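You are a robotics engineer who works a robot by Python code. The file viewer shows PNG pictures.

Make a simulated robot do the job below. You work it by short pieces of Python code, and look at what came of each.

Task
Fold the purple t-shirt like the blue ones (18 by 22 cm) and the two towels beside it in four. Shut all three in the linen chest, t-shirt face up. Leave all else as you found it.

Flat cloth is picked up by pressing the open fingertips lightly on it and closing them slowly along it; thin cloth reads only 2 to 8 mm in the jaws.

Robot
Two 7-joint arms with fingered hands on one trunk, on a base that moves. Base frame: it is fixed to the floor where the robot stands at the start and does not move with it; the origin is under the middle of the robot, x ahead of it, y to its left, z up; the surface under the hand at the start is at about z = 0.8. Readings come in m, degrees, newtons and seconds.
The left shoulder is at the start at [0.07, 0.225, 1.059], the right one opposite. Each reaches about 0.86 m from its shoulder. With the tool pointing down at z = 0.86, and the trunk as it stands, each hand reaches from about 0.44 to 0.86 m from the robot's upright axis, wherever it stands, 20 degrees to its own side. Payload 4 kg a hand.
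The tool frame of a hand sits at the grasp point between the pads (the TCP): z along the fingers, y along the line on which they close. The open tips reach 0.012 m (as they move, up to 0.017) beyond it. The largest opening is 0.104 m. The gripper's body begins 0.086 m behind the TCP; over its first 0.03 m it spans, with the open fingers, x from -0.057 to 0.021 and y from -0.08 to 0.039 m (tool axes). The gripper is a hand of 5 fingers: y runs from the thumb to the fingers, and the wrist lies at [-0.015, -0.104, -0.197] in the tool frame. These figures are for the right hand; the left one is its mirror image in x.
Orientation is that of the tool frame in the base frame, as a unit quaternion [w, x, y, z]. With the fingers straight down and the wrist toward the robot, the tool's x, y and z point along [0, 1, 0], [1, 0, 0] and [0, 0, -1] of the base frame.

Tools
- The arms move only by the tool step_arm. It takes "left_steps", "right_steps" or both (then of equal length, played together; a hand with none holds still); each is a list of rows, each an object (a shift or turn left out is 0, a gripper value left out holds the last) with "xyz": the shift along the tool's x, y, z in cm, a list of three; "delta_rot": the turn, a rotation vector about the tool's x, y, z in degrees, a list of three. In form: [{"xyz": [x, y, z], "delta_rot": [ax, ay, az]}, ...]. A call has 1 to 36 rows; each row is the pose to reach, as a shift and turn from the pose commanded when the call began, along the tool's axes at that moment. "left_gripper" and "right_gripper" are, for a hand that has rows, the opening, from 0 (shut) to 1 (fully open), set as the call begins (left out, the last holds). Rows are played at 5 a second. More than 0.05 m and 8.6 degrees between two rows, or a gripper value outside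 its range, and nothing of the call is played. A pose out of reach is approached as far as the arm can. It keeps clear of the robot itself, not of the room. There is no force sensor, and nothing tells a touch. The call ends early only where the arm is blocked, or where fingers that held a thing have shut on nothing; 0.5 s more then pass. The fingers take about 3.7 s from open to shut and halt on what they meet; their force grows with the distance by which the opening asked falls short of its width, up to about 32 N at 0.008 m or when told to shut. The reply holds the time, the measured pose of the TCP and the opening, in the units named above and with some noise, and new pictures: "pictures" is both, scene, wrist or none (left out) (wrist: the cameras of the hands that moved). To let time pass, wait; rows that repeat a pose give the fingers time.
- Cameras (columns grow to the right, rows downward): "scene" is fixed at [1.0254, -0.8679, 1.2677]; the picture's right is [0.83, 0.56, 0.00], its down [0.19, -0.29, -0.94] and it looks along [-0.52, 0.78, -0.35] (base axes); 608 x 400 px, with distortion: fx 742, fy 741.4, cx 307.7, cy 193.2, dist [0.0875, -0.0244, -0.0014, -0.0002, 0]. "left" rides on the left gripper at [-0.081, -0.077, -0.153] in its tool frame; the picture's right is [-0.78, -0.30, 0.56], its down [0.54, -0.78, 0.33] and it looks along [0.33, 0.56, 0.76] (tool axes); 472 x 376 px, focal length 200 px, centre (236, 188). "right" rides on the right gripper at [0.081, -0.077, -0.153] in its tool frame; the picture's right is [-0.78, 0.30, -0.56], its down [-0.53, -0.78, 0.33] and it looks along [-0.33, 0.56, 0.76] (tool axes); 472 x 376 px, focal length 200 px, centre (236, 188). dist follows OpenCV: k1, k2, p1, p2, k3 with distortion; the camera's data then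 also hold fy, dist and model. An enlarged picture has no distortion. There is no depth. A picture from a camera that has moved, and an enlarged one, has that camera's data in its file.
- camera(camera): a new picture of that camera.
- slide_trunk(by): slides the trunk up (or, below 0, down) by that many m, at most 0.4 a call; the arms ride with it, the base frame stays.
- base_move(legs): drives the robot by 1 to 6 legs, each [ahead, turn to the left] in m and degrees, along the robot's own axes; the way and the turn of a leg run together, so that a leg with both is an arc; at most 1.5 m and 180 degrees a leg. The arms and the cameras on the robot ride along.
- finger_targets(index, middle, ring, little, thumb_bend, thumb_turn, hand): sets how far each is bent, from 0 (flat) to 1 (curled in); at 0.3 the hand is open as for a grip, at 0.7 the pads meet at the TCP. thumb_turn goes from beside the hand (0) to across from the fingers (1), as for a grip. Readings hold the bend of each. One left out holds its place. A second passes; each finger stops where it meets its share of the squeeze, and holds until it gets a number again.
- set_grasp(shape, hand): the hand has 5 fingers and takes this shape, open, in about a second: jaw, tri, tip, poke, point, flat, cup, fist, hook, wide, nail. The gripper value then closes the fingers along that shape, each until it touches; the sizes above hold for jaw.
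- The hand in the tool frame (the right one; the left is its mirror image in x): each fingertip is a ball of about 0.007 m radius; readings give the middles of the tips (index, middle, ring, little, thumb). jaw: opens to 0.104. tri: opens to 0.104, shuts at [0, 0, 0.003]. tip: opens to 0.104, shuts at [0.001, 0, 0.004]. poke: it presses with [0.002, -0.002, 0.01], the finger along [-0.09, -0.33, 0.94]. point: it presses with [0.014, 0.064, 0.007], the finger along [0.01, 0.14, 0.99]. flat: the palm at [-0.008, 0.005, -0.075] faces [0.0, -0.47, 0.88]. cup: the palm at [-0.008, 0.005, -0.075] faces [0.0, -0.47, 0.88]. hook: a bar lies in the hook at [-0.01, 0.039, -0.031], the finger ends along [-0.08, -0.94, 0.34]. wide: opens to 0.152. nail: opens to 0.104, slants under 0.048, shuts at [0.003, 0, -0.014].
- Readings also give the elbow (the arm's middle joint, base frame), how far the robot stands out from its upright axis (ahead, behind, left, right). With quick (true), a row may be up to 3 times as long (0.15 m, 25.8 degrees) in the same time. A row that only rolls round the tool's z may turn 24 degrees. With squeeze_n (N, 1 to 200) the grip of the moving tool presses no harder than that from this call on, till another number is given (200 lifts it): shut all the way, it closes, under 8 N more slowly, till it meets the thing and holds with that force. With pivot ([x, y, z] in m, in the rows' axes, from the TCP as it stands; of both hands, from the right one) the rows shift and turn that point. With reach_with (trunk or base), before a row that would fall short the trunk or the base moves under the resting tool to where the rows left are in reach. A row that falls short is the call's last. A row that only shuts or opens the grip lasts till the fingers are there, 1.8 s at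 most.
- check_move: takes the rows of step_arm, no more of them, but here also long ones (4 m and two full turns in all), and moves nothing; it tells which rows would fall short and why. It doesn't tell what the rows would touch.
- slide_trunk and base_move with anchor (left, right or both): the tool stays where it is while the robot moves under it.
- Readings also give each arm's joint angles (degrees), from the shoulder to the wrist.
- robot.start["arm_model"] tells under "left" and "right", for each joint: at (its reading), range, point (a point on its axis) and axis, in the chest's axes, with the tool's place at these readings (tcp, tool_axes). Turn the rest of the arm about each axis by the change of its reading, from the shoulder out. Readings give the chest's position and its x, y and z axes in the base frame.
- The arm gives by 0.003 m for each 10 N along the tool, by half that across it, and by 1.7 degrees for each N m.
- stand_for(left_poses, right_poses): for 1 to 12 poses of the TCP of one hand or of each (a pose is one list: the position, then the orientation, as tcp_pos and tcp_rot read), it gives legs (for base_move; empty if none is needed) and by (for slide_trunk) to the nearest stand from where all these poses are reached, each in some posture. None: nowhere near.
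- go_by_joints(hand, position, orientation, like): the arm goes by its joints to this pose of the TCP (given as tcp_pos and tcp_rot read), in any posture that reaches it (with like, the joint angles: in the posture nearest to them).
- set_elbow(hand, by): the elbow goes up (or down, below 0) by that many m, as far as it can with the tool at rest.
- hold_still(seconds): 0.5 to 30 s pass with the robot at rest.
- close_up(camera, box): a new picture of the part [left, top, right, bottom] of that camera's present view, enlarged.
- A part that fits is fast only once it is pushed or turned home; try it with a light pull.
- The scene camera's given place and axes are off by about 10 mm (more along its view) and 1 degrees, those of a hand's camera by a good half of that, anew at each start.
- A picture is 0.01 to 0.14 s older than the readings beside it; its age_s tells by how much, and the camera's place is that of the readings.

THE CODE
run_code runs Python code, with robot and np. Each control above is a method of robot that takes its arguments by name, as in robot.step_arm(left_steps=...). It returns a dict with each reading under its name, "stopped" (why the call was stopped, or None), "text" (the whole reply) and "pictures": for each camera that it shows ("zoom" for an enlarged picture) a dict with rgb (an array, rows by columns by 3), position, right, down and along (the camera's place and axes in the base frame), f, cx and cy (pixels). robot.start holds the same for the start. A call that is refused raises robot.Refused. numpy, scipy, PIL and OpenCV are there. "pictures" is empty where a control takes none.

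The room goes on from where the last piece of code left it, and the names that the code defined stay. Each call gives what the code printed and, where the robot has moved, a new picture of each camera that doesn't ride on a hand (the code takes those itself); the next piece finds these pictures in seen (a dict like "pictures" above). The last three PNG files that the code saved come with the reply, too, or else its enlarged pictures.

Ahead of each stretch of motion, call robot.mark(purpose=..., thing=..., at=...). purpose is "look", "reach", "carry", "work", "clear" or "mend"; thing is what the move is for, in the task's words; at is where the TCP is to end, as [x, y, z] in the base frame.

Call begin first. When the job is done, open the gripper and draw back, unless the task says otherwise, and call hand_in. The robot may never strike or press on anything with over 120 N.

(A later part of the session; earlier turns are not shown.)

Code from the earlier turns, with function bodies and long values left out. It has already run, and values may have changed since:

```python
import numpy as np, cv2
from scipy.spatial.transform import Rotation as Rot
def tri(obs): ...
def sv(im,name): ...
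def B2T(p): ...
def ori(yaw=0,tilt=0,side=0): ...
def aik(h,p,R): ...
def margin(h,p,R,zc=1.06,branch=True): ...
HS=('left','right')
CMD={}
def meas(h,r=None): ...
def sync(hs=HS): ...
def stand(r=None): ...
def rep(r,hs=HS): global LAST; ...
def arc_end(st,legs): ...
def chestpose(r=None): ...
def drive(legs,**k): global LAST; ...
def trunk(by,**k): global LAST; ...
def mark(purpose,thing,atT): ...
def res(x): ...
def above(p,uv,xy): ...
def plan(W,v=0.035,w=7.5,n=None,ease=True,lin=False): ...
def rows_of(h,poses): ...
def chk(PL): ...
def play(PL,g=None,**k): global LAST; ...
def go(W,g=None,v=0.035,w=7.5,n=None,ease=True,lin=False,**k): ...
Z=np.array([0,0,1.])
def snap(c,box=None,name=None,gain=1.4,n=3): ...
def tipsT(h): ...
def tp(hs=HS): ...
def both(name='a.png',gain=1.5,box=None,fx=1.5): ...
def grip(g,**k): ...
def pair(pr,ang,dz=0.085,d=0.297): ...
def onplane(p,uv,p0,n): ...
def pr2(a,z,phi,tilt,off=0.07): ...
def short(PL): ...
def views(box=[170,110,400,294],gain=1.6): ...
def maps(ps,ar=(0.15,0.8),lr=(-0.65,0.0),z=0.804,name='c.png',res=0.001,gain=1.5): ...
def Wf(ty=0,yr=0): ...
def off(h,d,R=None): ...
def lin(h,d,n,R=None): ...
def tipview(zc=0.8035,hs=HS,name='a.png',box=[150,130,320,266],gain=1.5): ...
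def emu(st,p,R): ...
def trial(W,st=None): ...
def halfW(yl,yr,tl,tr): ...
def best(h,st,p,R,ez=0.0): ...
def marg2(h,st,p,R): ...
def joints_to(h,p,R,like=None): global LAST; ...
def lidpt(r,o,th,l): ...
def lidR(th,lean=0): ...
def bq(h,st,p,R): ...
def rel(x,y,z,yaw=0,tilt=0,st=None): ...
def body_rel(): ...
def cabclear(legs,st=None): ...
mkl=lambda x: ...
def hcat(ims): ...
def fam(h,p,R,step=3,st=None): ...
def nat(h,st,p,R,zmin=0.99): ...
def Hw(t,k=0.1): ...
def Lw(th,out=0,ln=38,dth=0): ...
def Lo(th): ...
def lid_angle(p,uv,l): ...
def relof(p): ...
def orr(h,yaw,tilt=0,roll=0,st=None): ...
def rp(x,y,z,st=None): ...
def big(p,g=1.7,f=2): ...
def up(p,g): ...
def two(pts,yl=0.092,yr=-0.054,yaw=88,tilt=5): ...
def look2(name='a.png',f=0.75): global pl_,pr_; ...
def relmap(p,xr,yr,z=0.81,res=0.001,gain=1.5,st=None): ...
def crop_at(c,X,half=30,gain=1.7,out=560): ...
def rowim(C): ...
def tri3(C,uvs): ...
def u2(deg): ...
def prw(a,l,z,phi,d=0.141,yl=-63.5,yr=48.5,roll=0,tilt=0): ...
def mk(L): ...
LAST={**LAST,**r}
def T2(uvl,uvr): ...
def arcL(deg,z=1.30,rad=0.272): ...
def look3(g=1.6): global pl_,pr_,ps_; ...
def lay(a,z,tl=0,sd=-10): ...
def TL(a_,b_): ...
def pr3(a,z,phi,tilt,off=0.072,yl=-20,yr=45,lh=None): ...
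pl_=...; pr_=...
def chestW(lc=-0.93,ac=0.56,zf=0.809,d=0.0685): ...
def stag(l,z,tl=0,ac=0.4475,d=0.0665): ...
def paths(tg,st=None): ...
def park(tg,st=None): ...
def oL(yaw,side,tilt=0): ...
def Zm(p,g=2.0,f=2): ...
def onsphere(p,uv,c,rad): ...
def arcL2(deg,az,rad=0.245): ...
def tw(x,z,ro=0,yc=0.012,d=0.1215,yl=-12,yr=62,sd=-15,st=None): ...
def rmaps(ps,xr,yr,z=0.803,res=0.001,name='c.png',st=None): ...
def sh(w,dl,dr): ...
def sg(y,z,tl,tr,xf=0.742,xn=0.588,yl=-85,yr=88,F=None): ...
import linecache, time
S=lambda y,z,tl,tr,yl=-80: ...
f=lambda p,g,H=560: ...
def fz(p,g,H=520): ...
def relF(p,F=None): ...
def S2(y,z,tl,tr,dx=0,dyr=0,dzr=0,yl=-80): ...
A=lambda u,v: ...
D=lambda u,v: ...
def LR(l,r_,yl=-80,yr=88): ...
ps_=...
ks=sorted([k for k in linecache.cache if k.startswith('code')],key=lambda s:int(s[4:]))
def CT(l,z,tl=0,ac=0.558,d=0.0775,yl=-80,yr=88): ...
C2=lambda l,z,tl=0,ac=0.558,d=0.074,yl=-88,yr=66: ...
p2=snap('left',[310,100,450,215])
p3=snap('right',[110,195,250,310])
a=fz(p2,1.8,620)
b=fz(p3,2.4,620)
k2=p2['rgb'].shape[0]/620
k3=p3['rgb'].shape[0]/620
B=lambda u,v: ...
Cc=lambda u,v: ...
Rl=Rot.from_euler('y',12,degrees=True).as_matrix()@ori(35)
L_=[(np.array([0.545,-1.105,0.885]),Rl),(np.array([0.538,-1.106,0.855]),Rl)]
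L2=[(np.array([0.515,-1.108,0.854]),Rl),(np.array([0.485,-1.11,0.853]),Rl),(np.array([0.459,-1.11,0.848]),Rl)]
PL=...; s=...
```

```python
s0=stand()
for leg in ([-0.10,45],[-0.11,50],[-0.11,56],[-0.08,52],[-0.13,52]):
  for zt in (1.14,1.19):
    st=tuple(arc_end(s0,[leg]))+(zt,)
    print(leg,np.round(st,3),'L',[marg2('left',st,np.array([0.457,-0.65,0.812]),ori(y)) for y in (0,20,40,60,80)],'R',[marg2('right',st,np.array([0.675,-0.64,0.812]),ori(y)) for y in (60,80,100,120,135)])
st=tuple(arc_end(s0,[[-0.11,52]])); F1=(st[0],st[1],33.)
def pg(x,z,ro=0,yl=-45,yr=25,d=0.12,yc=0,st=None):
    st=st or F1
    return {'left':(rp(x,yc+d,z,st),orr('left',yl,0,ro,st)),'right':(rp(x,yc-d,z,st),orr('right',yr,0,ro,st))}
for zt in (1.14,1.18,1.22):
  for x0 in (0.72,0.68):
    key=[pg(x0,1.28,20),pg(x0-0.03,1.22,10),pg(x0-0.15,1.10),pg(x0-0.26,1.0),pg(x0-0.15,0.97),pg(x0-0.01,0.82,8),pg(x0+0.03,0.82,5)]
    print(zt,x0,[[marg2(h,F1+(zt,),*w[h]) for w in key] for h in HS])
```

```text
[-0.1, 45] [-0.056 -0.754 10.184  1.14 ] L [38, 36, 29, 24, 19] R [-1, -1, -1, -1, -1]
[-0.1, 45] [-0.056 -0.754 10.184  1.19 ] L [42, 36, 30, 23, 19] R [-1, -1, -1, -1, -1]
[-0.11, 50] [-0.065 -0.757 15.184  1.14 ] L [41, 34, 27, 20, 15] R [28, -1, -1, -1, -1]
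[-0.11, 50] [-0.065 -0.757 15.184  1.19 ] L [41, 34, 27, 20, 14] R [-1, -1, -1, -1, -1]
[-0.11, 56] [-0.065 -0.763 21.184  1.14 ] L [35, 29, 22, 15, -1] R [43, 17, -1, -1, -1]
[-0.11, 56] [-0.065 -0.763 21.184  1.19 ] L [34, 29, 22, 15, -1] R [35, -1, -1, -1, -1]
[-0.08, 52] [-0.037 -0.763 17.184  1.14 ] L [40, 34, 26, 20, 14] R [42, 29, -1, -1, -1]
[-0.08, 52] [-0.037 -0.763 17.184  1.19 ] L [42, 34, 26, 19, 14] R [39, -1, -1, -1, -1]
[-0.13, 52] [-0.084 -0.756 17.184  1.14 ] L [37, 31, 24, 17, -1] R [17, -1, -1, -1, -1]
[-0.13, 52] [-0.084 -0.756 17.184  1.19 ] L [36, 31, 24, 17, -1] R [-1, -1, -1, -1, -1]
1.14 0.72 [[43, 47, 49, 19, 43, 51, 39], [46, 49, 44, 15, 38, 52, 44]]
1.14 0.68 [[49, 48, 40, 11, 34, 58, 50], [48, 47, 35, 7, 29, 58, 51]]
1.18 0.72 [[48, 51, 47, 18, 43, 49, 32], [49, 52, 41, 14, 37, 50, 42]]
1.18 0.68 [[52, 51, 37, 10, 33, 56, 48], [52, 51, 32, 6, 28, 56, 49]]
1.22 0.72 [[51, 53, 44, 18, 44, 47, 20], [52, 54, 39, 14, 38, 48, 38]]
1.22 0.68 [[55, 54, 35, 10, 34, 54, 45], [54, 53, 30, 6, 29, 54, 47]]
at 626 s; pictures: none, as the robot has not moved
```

```python
for leg in ([-0.06,50],[-0.08,52],[-0.08,56],[-0.10,56],[-0.10,60]):
  for zt in (1.14,):
    st=tuple(arc_end(s0,[leg]))+(zt,)
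    print(leg,np.round(st,3),'L',[marg2('left',st,np.array([0.457,-0.65,0.812]),ori(y)) for y in (0,20,40,60,80)],'R',[marg2('right',st,np.array([0.675,-0.64,0.812]),ori(y)) for y in (45,60,70,80,90)])
st=tuple(arc_end(s0,[[-0.09,56]])); F1=(st[0],st[1],35.)
for yl,yr in [(-55,-20),(-55,0),(-70,-10),(-70,15)]:
  for x0 in (0.73,):
    key=[pg(x0,1.28,20,yl,yr),pg(x0-0.03,1.22,10,yl,yr),pg(x0-0.15,1.10,0,yl,yr),pg(x0-0.26,1.0,0,yl,yr),pg(x0-0.26,1.0,-12,yl,yr),pg(x0-0.15,0.97,0,yl,yr),pg(x0-0.01,0.82,8,yl,yr),pg(x0+0.03,0.82,5,yl,yr)]
    print(yl,yr,x0,[[marg2(h,F1+(1.14,),*w[h]) for w in key] for h in HS])
```

```text
[-0.06, 50] [-0.018 -0.765 15.184  1.14 ] L [34, 34, 28, 21, 17] R [42, 41, 39, 36, 21]
[-0.08, 52] [-0.037 -0.763 17.184  1.14 ] L [40, 34, 26, 20, 14] R [44, 42, 40, 29, -1]
[-0.08, 56] [-0.037 -0.766 21.184  1.14 ] L [38, 31, 24, 17, 2] R [51, 50, 48, 40, 27]
[-0.1, 56] [-0.056 -0.764 21.184  1.14 ] L [36, 30, 23, 16, -1] R [48, 47, 39, 27, -1]
[-0.1, 60] [-0.055 -0.767 25.184  1.14 ] L [31, 26, 19, -1, -1] R [55, 54, 47, 38, 24]
-55 -20 0.73 [[27, 41, 49, 24, 34, 49, 48, -1], [37, 37, 35, 18, 27, 36, 43, 35]]
-55 0 0.73 [[27, 41, 49, 24, 34, 49, 48, -1], [42, 44, 40, 15, 25, 38, 48, 40]]
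-70 -10 0.73 [[-1, 21, 45, 30, 40, 55, 38, -1], [40, 42, 37, 16, 26, 39, 45, 38]]
-70 15 0.73 [[-1, 21, 45, 30, 40, 55, 38, -1], [44, 47, 45, 16, 25, 38, 50, 42]]
at 626 s; pictures: none, as the robot has not moved
```

```python
s0=stand()
W={'left':[(np.array([0.60,-1.015,0.97]),ori(-65)),(rp(0.53,0.09,0.99),orr('left',-5))],'right':[(np.array([0.465,-1.115,0.93]),ori(30)),(rp(0.60,-0.13,0.99),orr('right',45))]}
PL=plan(W,v=0.028); s=short(PL); print(len(PL['left']),s)
if s.startswith('every'):
    mark('clear','towels',W['right'][-1][0])
    r=play(PL,{'left':0.38,'right':0.38}); look2('b.png'); maps([pl_,pr_],ar=(0.38,0.75),lr=(-1.25,-0.88),z=0.843,res=0.0007,name='d.png')
    print(cabclear([[-0.08,56]]))
    mark('reach','towels',[0.675,-0.64,0.812])
    r=drive([[-0.08,56]])
    look2('a.png'); maps([pl_,pr_],ar=(0.38,0.78),lr=(-0.90,-0.52),z=0.805,res=0.0006)
```

```text
10 every row is in reach
t=628.8 stopped: None stand [  0.04   -0.775 -34.816   1.139]
   left [ 0.5259 -1.0044  0.9899] err mm [-0.3 -0.5 -0.1] deg 0.2 w 0.0399 q [ 120   34 -116  115   71  -63   83]
   right [ 0.457  -1.2254  0.9903] err mm [-1.  -0.9  0.3] deg 0.3 w 0.0376 q [ 97  44 -92  94  92 -56   6]
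(np.float64(0.1173224784956795), array([-0.036, -0.766, 21.184]))
t=631.9 stopped: None stand [-0.035 -0.766 21.437  1.139]
   left [ 0.4254 -0.4894  0.9901] err mm [0. 0. 0.] deg 0.0 w 0.0399 q [ 120   34 -116  115   71  -63   83]
   right [ 0.5709 -0.6688  0.9899] err mm [0. 0. 0.] deg 0.0 w 0.0376 q [ 97  44 -92  93  92 -56   6]
at 632 s; pictures: scene, d.png, a.png, c.png
```

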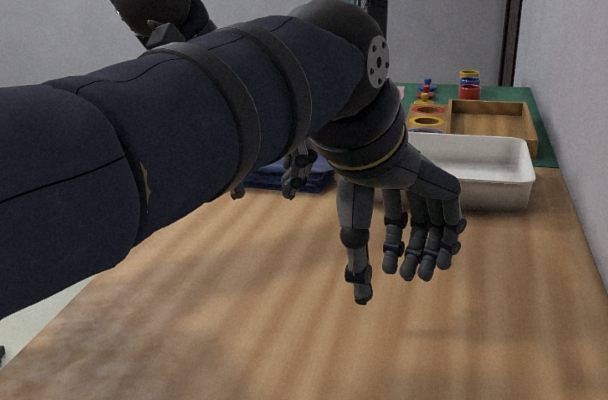

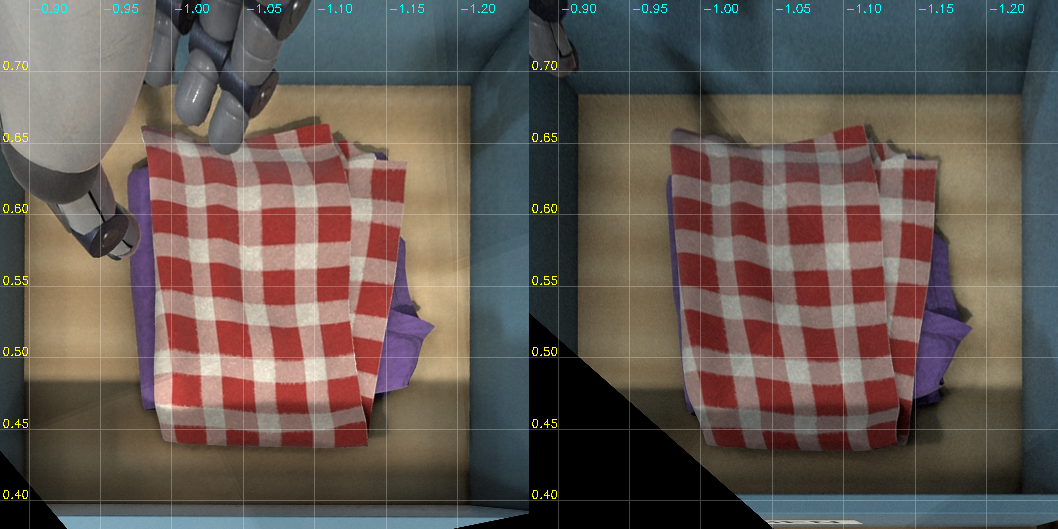

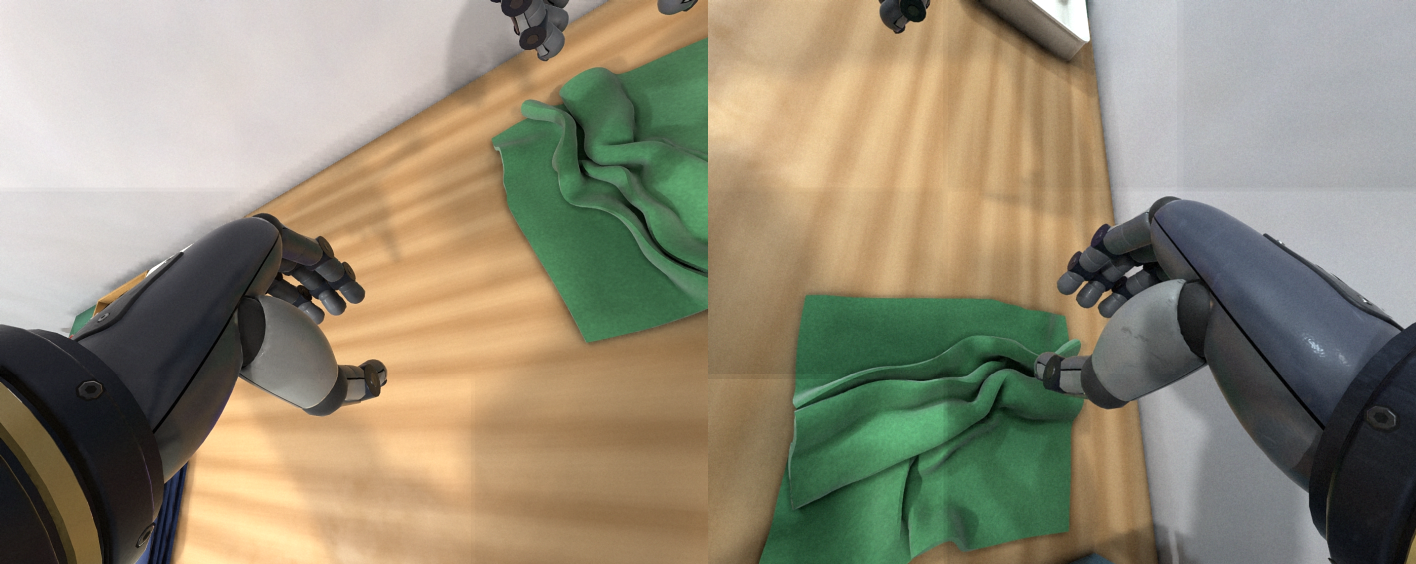

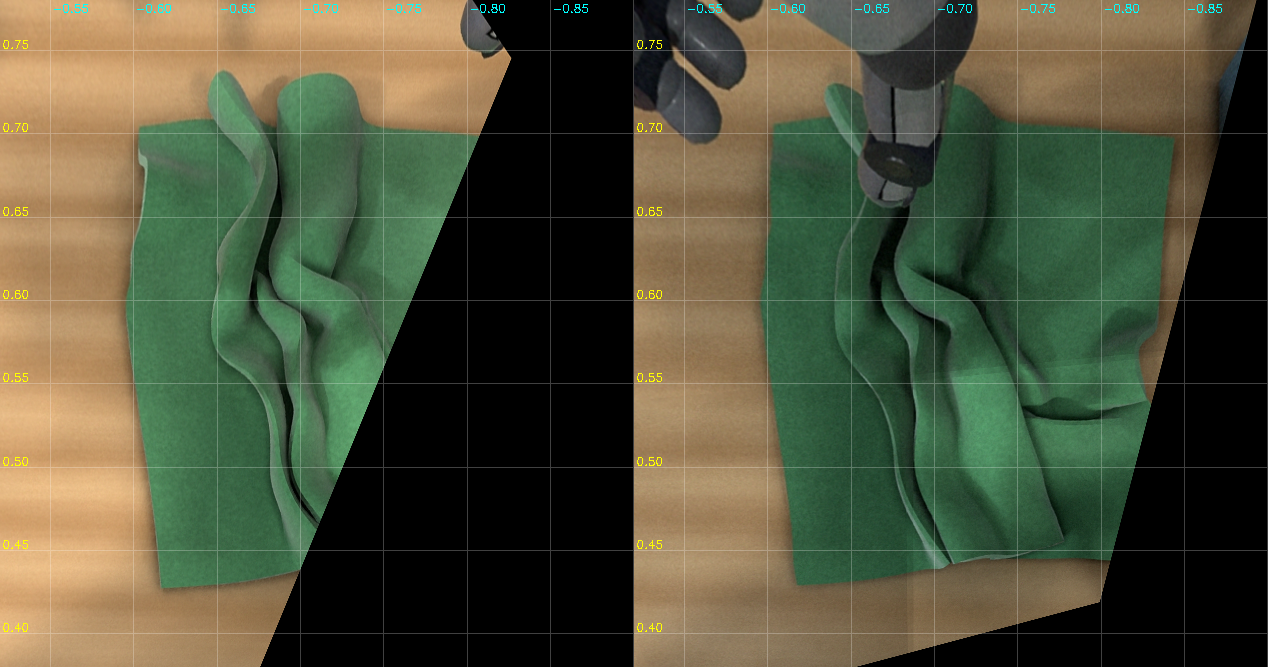

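```python
gl=np.array([0.456,-0.645,0.812]); gr=np.array([0.675,-0.631,0.812])
W={'left':[(np.array([0.447,-0.62,0.90]),ori(30,2)),(gl+0.024*Z,ori(33,2))],'right':[(np.array([0.665,-0.633,0.90]),ori(48,1)),(gr+0.03*Z,ori(45,1))]}
PL=plan(W,v=0.028); s=short(PL); print(len(PL['left']),s)
if s.startswith('every'):
    mark('reach','towels',gr)
    r=play(PL,{'left':0.33,'right':0.33}); tp(); tipview(0.805); print([B2T(LAST[h+'_elbow']).round(3) for h in HS])
```

```text
10 every row is in reach
t=634.3 stopped: None stand [-0.035 -0.766 21.421  1.138]
   left [ 0.4562 -0.6445  0.8354] err mm [ 0.2  0.5 -0.6] deg 0.3 w 0.035 q [  98   -1 -117   98   57  -79  121]
   right [ 0.6742 -0.6308  0.8417] err mm [-0.8  0.2 -0.3] deg 0.3 w 0.0346 q [ 84  28 -99  66  76 -42  22]
     left tips z [0.8324 0.832  0.8356 0.8481 0.8318] y [ 0.0244  0.0237  0.0258  0.0268 -0.0252] [0.57, 0.57, 0.57, 0.57, 0.57, 1.0]
     right tips z [0.838  0.8386 0.8422 0.8542 0.8389] y [ 0.024   0.0245  0.0257  0.0269 -0.025 ] [0.57, 0.57, 0.57, 0.57, 0.57, 1.0]
[array([ 0.262, -0.433,  1.173]), array([ 0.44 , -0.969,  1.105])]
at 634 s; pictures: scene, a.png
```

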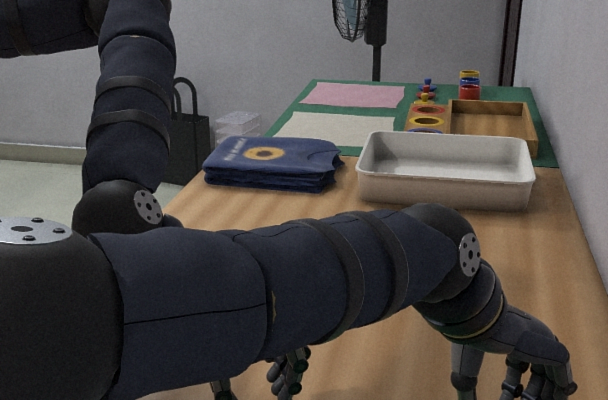

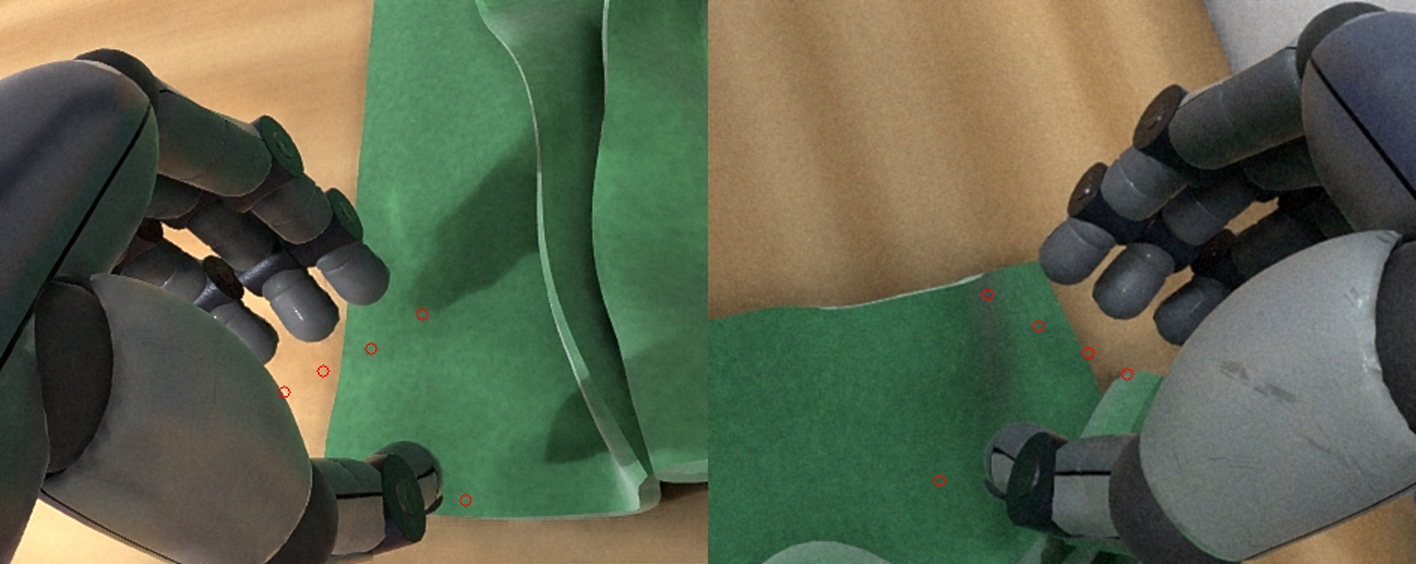

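```python
print([j['range'] for j in robot.start['arm_model']['left']['joints']] if 'joints' in robot.start['arm_model']['left'] else robot.start['arm_model']['left'].keys())
r=go({'left':[(gl+[0.001,0,0],ori(33,2))],'right':[(gr,ori(45,1))]},n=3); tp()
mark('work','towels',gr)
r=grip({'left':0,'right':0}); tp()
r=go({'left':[(gl+[0.002,0.005,0.05],ori(30,2))],'right':[(gr+[-0.004,0.005,0.05],ori(45,1))]},v=0.015)
look2('a.png'); both('b.png')
```

```text
dict_keys(['at', 'range', 'point', 'axis', 'slides', 'tcp', 'tool_axes'])
t=635.3 stopped: None stand [-0.036 -0.766 21.421  1.138]
   left [ 0.4566 -0.6452  0.8143] err mm [-0.4 -0.2  2.3] deg 0.2 w 0.0357 q [  93   -1 -116   96   52  -80  120]
   right [ 0.6748 -0.6307  0.8147] err mm [-0.2  0.3  2.7] deg 0.2 w 0.0346 q [ 81  27 -99  64  75 -39  22]
     left tips z [0.8113 0.8108 0.8144 0.827  0.8107] y [ 0.0244  0.0237  0.0258  0.0268 -0.0252] [0.57, 0.57, 0.57, 0.57, 0.56, 1.0]
     right tips z [0.8111 0.8117 0.8153 0.8274 0.8118] y [ 0.024   0.0245  0.0257  0.0269 -0.025 ] [0.57, 0.57, 0.57, 0.57, 0.57, 1.0]
t=638.2 stopped: None stand [-0.037 -0.766 21.421  1.138]
   left [ 0.4562 -0.6456  0.8149] err mm [-0.8 -0.6  2.9] deg 0.4 w 0.0 q [  93   -1 -116   96   52  -80  120]
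   right [ 0.6741 -0.6302  0.8153] err mm [-0.9  0.8  3.3] deg 0.1 w 0.0 q [ 81  27 -99  64  75 -39  22]
     left tips z [0.8095 0.8137 0.8154 0.8275 0.8124] y [ 0.0088 -0.0048 -0.0004  0.0022 -0.0029] [0.64, 0.73, 0.72, 0.72, 0.7, 1.0]
     right tips z [0.8123 0.81   0.8159 0.8282 0.8119] y [ 0.0007  0.0059  0.0005  0.0026 -0.0062] [0.71, 0.7, 0.72, 0.72, 0.7, 1.0]
t=639.7 stopped: None stand [-0.035 -0.766 21.421  1.139]
   left [ 0.4581 -0.6399  0.8624] err mm [0.1 0.1 0.4] deg 0.3 w 0.0 q [  97    3 -112  100   55  -81  115]
   right [ 0.671  -0.6266  0.8615] err mm [-0.  -0.6 -0.5] deg 0.2 w 0.0 q [ 86  28 -98  68  76 -43  24]
at 640 s; pictures: scene, a.png, b.png
```

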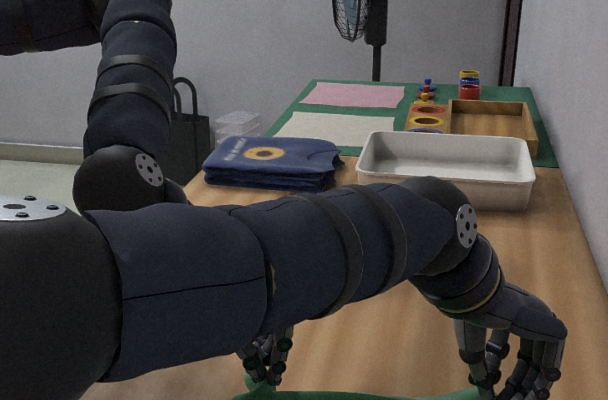

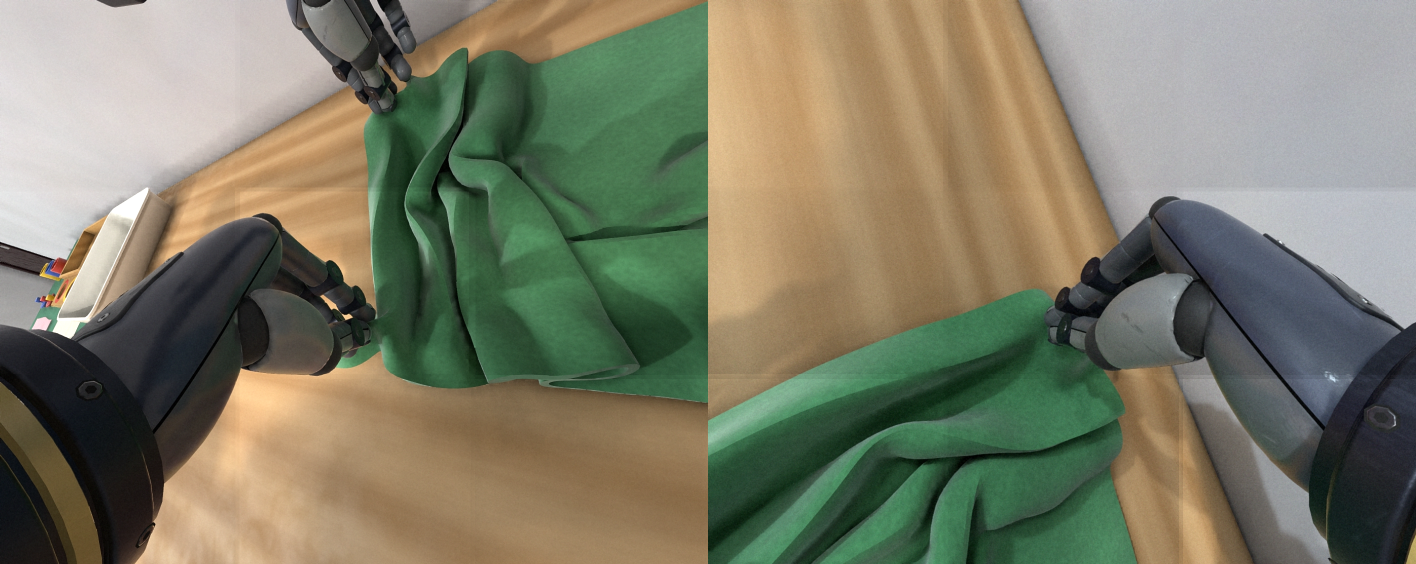

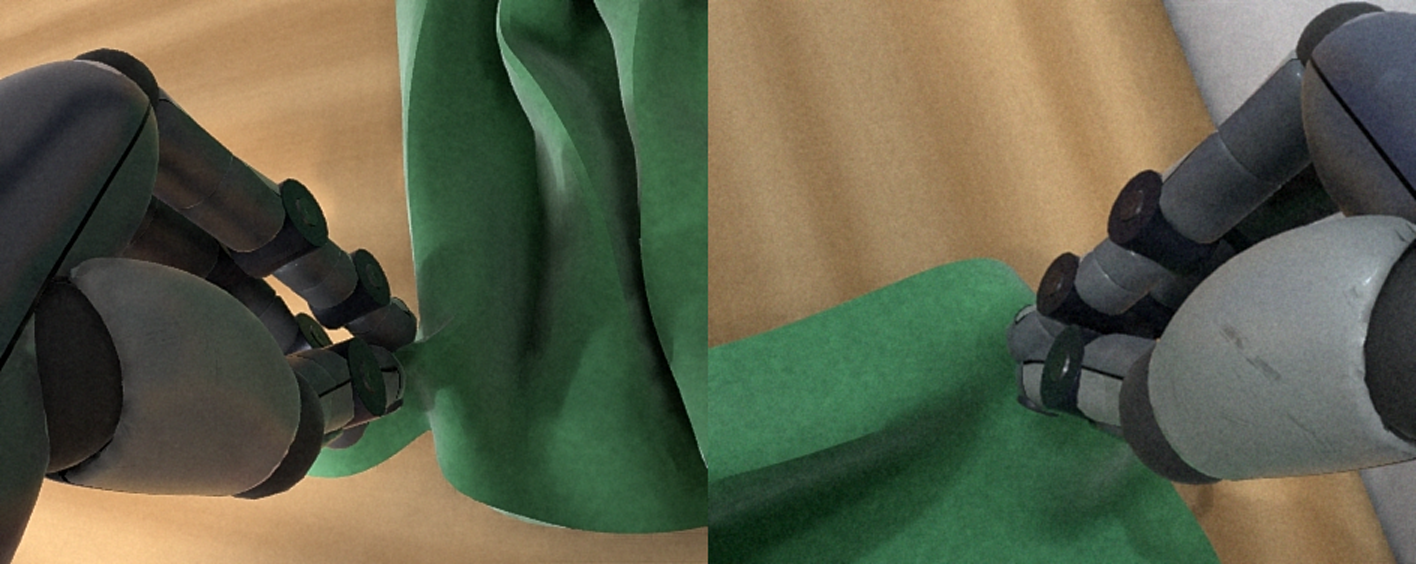

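```python
def pq(x,y,z,ang,yl,yr,ro=0,d=0.106,st=None):
    st=st or stand(); n=np.array([np.cos(np.radians(ang)),np.sin(np.radians(ang))])
    return {'left':(rp(x+d*n[0],y+d*n[1],z,st),orr('left',yl,0,ro,st)),'right':(rp(x-d*n[0],y-d*n[1],z,st),orr('right',yr,0,ro,st))}
print(relof(CMD['left'][0]),relof(CMD['right'][0]))
L_=[pq(0.615,-0.08,0.99,150,-4,16),pq(0.645,-0.04,1.15,122,-28,0,8),pq(0.69,0,1.31,90,-52,-16,22)]
PL=plan(mk(L_),v=0.03,w=6); s=short(PL); print(len(PL['left']),s)
dd=[np.linalg.norm(a[0]-b[0]) for a,b in zip(PL['left'],PL['right'])]; print(np.round(dd,3))
if s.startswith('every'):
    mark('carry','towels',L_[-1]['right'][0])
    r=play(PL)
    if not r['stopped']: r=drive([[0,36-stand()[2]]])
    look3()
```

```text
[ 0.50482263 -0.0628156   0.862     ] [ 0.70822214 -0.12757392  0.862     ]
19 every row is in reach
[0.213 0.213 0.212 0.212 0.212 0.212 0.211 0.21  0.21  0.21  0.211 0.213
 0.213 0.213 0.212 0.211 0.211 0.212 0.212]
t=643.9 stopped: None stand [-0.035 -0.766 21.421  1.14 ]
   left [ 0.5689 -0.4153  1.3102] err mm [ 0.1 -0.1  0.2] deg 0.3 w 0.0 q [120  20 -81  48 103 -70 -25]
   right [ 0.647  -0.6113  1.3104] err mm [0.8 1.3 0.4] deg 0.2 w 0.0 q [126  17 -92  64  69 -80  64]
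t=645.8 stopped: None stand [-3.5000e-02 -7.6600e-01  3.5893e+01  1.1400e+00]
   left [ 0.4624 -0.276   1.3097] err mm [0. 0. 0.] deg 0.0 w 0.0 q [120  20 -81  49 103 -70 -24]
   right [ 0.5875 -0.4466  1.3095] err mm [0. 0. 0.] deg 0.0 w 0.0 q [126  17 -92  64  69 -80  64]
at 649 s; pictures: scene, b.png, a.png
```

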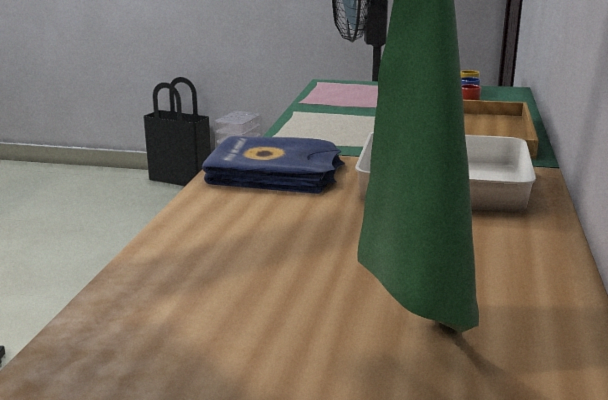

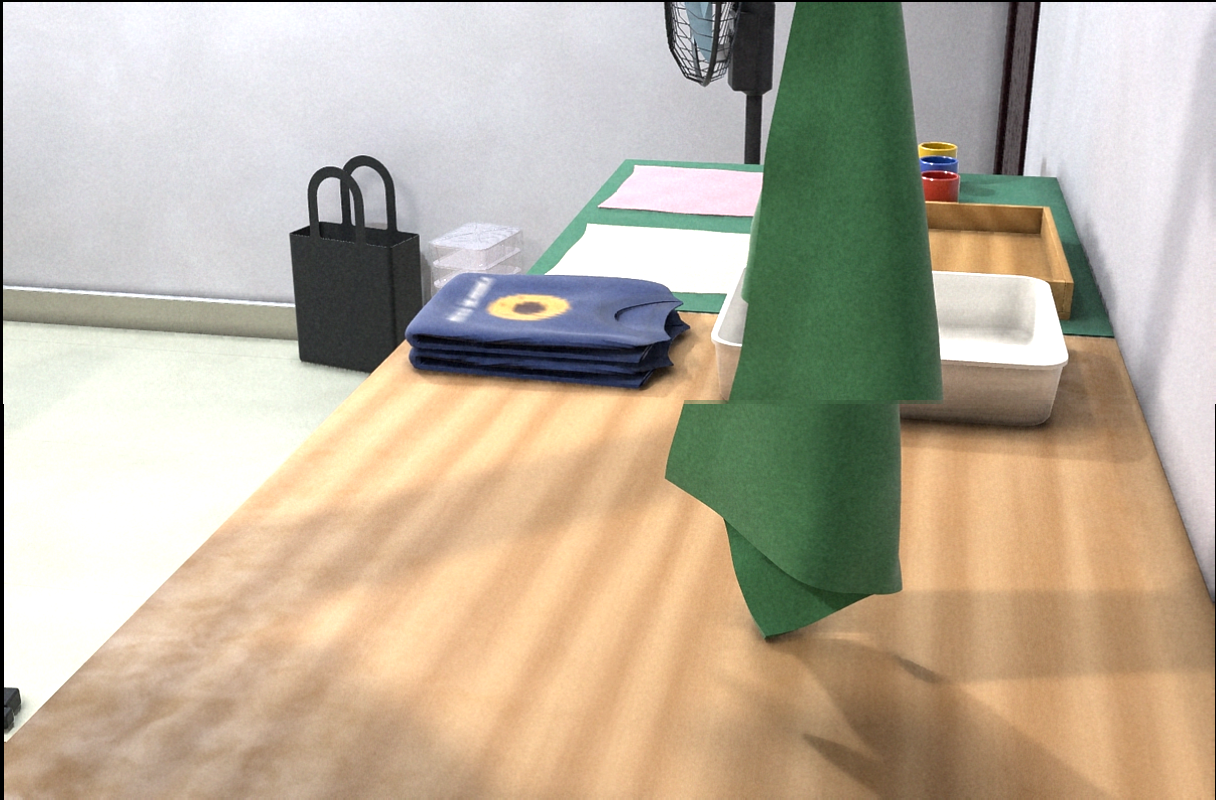

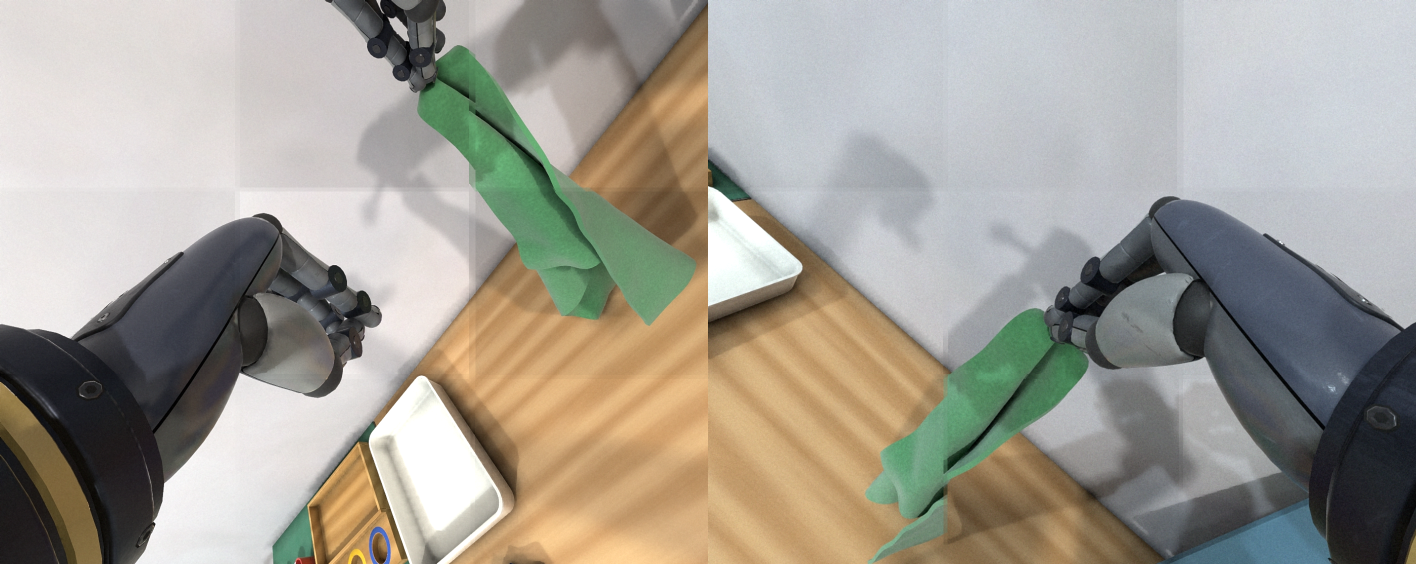

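```python
time.sleep(2)
look3()
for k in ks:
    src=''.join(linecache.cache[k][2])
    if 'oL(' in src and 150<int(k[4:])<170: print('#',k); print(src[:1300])
```

```text
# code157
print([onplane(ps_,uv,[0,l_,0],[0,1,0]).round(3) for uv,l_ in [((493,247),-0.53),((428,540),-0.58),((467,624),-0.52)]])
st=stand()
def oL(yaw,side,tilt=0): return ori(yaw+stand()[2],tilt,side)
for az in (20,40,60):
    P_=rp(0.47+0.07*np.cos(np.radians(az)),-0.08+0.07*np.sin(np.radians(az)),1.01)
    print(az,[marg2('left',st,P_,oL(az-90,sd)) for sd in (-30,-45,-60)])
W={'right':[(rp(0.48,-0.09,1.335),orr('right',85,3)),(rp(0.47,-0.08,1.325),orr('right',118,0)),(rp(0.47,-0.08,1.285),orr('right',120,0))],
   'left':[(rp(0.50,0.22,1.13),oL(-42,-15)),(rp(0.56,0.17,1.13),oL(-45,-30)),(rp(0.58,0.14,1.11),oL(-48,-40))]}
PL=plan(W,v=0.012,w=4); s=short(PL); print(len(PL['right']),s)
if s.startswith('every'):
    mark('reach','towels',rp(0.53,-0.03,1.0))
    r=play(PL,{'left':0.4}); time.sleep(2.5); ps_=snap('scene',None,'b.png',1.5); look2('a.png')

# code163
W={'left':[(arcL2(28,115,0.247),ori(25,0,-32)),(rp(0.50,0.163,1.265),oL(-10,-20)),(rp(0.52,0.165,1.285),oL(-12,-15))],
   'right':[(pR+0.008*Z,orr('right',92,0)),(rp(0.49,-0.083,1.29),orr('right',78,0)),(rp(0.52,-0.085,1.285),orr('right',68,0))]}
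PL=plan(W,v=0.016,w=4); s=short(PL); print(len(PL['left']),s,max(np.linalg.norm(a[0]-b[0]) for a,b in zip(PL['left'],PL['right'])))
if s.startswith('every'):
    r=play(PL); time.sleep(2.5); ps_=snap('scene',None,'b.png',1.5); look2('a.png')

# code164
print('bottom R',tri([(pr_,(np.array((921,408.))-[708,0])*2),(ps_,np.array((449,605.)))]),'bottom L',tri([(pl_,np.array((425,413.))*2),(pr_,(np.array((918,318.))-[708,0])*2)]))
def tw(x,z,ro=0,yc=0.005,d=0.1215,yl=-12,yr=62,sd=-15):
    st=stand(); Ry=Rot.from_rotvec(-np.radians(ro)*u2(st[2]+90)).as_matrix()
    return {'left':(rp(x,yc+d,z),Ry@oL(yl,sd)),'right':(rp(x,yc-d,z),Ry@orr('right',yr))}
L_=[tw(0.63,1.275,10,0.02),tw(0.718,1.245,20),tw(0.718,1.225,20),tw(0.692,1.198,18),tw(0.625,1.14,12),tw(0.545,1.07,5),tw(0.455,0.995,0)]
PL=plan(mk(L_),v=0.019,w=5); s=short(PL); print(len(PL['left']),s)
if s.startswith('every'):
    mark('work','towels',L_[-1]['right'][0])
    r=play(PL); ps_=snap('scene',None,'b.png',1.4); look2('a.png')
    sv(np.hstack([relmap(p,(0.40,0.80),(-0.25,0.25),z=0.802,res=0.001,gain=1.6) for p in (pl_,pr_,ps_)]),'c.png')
at 652 s; pictures: b.png, a.png
```

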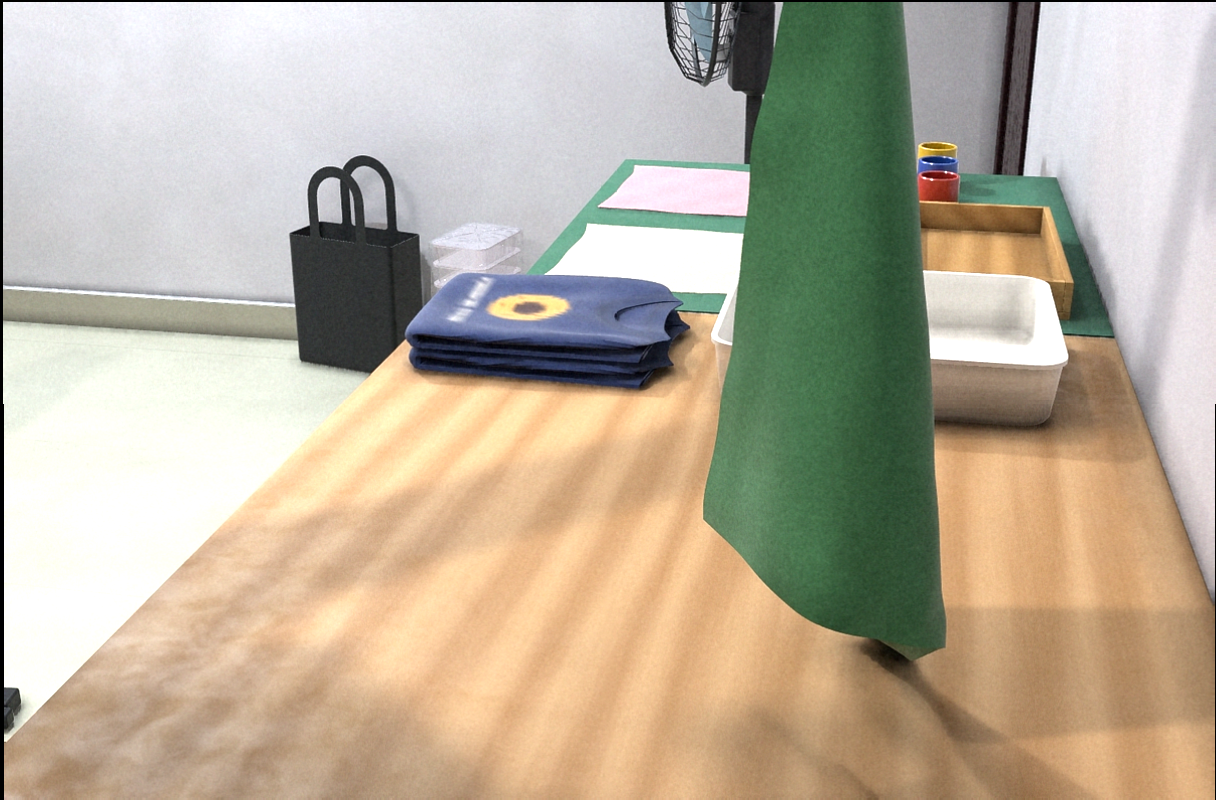

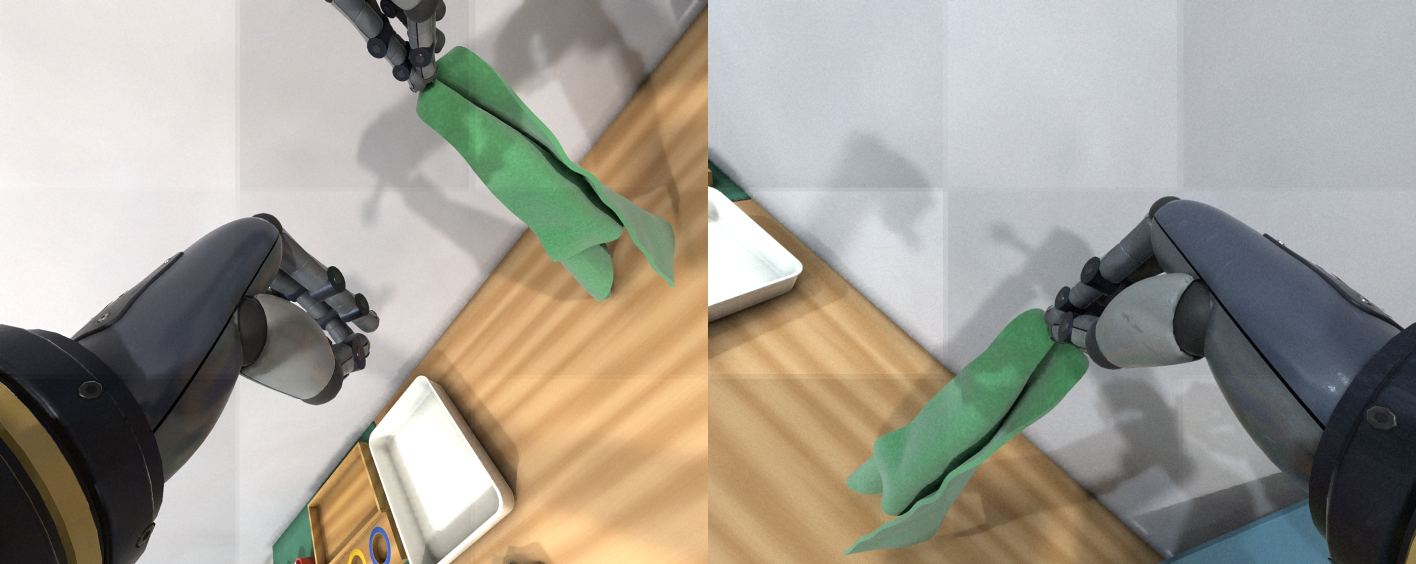

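```python
print('NL',TL((553,262),(875,438))); print('FR',TL((673,287),(846,553)),tri([(pl_,np.array((673,287.))*2),(ps_,np.array((704,518.)))]))
print('lobe1',TL((603,299),(848,485)),'lobe2',TL((621,235),(892,514)))
p2=snap('left',[320,95,460,210]); p3=snap('right',[80,260,220,375])
a=fz(p2,1.8,620); b=fz(p3,2.2,620); sv(np.hstack([a,b]),'a.png')
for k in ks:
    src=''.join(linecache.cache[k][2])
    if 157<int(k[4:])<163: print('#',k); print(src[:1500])
```

```text
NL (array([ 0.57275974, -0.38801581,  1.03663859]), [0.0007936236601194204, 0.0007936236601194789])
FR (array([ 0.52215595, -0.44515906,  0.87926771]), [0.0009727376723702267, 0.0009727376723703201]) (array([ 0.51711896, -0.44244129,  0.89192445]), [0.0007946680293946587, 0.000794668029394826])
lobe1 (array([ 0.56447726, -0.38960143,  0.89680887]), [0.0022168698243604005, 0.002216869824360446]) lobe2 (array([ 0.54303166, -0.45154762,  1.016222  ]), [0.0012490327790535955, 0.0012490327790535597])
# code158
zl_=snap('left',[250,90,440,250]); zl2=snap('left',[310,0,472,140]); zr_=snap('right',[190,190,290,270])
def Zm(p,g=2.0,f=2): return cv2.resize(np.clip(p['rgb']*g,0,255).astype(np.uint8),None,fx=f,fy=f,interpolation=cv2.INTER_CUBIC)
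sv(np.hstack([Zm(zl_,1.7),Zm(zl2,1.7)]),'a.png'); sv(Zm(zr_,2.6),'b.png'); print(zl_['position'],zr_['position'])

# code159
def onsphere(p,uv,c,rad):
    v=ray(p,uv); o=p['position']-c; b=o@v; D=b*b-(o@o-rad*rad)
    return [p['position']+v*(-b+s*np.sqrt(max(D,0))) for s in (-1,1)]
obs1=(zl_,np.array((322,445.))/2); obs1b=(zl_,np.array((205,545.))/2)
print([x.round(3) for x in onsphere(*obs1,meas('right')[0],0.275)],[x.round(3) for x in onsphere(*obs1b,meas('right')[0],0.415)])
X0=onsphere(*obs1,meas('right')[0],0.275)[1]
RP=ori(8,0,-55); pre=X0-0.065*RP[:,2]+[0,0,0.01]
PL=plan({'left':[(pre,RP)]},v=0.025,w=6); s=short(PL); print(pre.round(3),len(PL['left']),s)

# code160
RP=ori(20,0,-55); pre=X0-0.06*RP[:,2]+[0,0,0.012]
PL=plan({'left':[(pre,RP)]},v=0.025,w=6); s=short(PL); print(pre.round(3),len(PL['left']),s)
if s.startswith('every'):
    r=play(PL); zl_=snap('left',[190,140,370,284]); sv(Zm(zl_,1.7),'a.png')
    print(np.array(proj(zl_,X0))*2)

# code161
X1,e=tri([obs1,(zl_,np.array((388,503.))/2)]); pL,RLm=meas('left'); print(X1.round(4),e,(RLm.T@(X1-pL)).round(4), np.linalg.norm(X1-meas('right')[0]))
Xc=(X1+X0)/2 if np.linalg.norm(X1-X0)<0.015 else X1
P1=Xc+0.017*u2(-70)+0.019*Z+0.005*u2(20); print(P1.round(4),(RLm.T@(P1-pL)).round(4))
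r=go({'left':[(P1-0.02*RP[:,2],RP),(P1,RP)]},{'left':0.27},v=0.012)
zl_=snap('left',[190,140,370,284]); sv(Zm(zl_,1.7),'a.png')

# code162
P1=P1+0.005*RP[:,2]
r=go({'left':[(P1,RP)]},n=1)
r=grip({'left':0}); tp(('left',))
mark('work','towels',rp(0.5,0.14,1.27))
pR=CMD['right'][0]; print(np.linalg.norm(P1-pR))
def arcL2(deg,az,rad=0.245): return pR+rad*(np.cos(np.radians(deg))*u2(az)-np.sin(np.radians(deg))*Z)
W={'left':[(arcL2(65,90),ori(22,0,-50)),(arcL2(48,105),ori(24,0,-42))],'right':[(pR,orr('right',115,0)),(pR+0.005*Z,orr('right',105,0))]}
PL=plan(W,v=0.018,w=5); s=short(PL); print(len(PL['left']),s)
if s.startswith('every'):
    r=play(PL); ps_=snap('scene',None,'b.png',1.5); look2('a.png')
at 652 s; pictures: a.png
```

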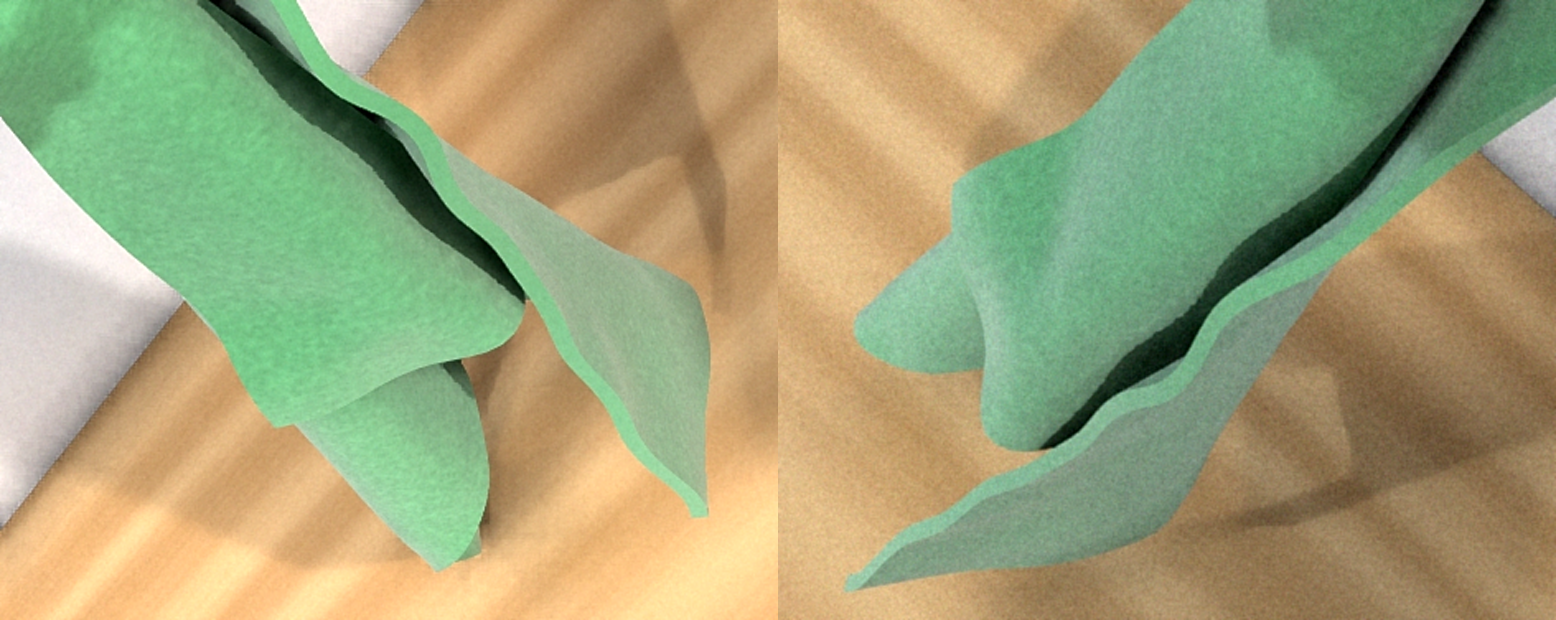

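```python
st=stand()
for x in (0.70,0.62,0.56,0.50):
    for ry in (-50,-30,-10):
        P_=rp(x,-0.02,1.05)
        print(x,ry,[marg2('left',st,P_,oL(ry,sd)) for sd in (-40,-55,-70)],'R',marg2('right',st,rp(x,-0.07,1.31),orr('right',ry+35,0,10)))
```

```text
0.7 -50 [-1, -1, -1] R 23
0.7 -30 [35, 30, 19] R 29
0.7 -10 [45, 48, 47] R 30
0.62 -50 [39, 34, 25] R 24
0.62 -30 [50, 49, 45] R 35
0.62 -10 [54, 54, 55] R 39
0.56 -50 [47, 41, 37] R 17
0.56 -30 [53, 56, 52] R 28
0.56 -10 [40, 39, 40] R 36
0.5 -50 [51, 46, 42] R 9
0.5 -30 [38, 40, 43] R 21
0.5 -10 [26, 25, 26] R 31
at 652 s; pictures: none, as the robot has not moved
```

```python
W={'right':[(rp(0.655,-0.088,1.312),orr('right',-2,0,16)),(rp(0.62,-0.07,1.30),orr('right',12,0,12))],
   'left':[(rp(0.675,0.11,1.21),oL(-35,-30)),(rp(0.648,0.072,1.105),oL(-23,-55))]}
PL=plan(W,v=0.016,w=4); s=short(PL); print(len(PL['right']),s)
if s.startswith('every'):
    mark('mend','towels',rp(0.617,-0.025,1.045))
    r=play(PL,{'left':0.35}); time.sleep(2.5); look3()
```

```text
22 every row is in reach
t=657.2 stopped: None stand [-3.5000e-02 -7.6500e-01  3.5911e+01  1.1410e+00]
   right [ 0.5081 -0.4582  1.3002] err mm [-0.5  1.   0.2] deg 0.3 w 0.0 q [126  22 -85  72  83 -82  39]
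   left [ 0.4476 -0.3271  1.1052] err mm [-0.4  0.7  0.2] deg 0.2 w 0.0353 q [ 87  36 -72  68 125 -57  18]
at 658 s; pictures: scene, b.png, a.png
```

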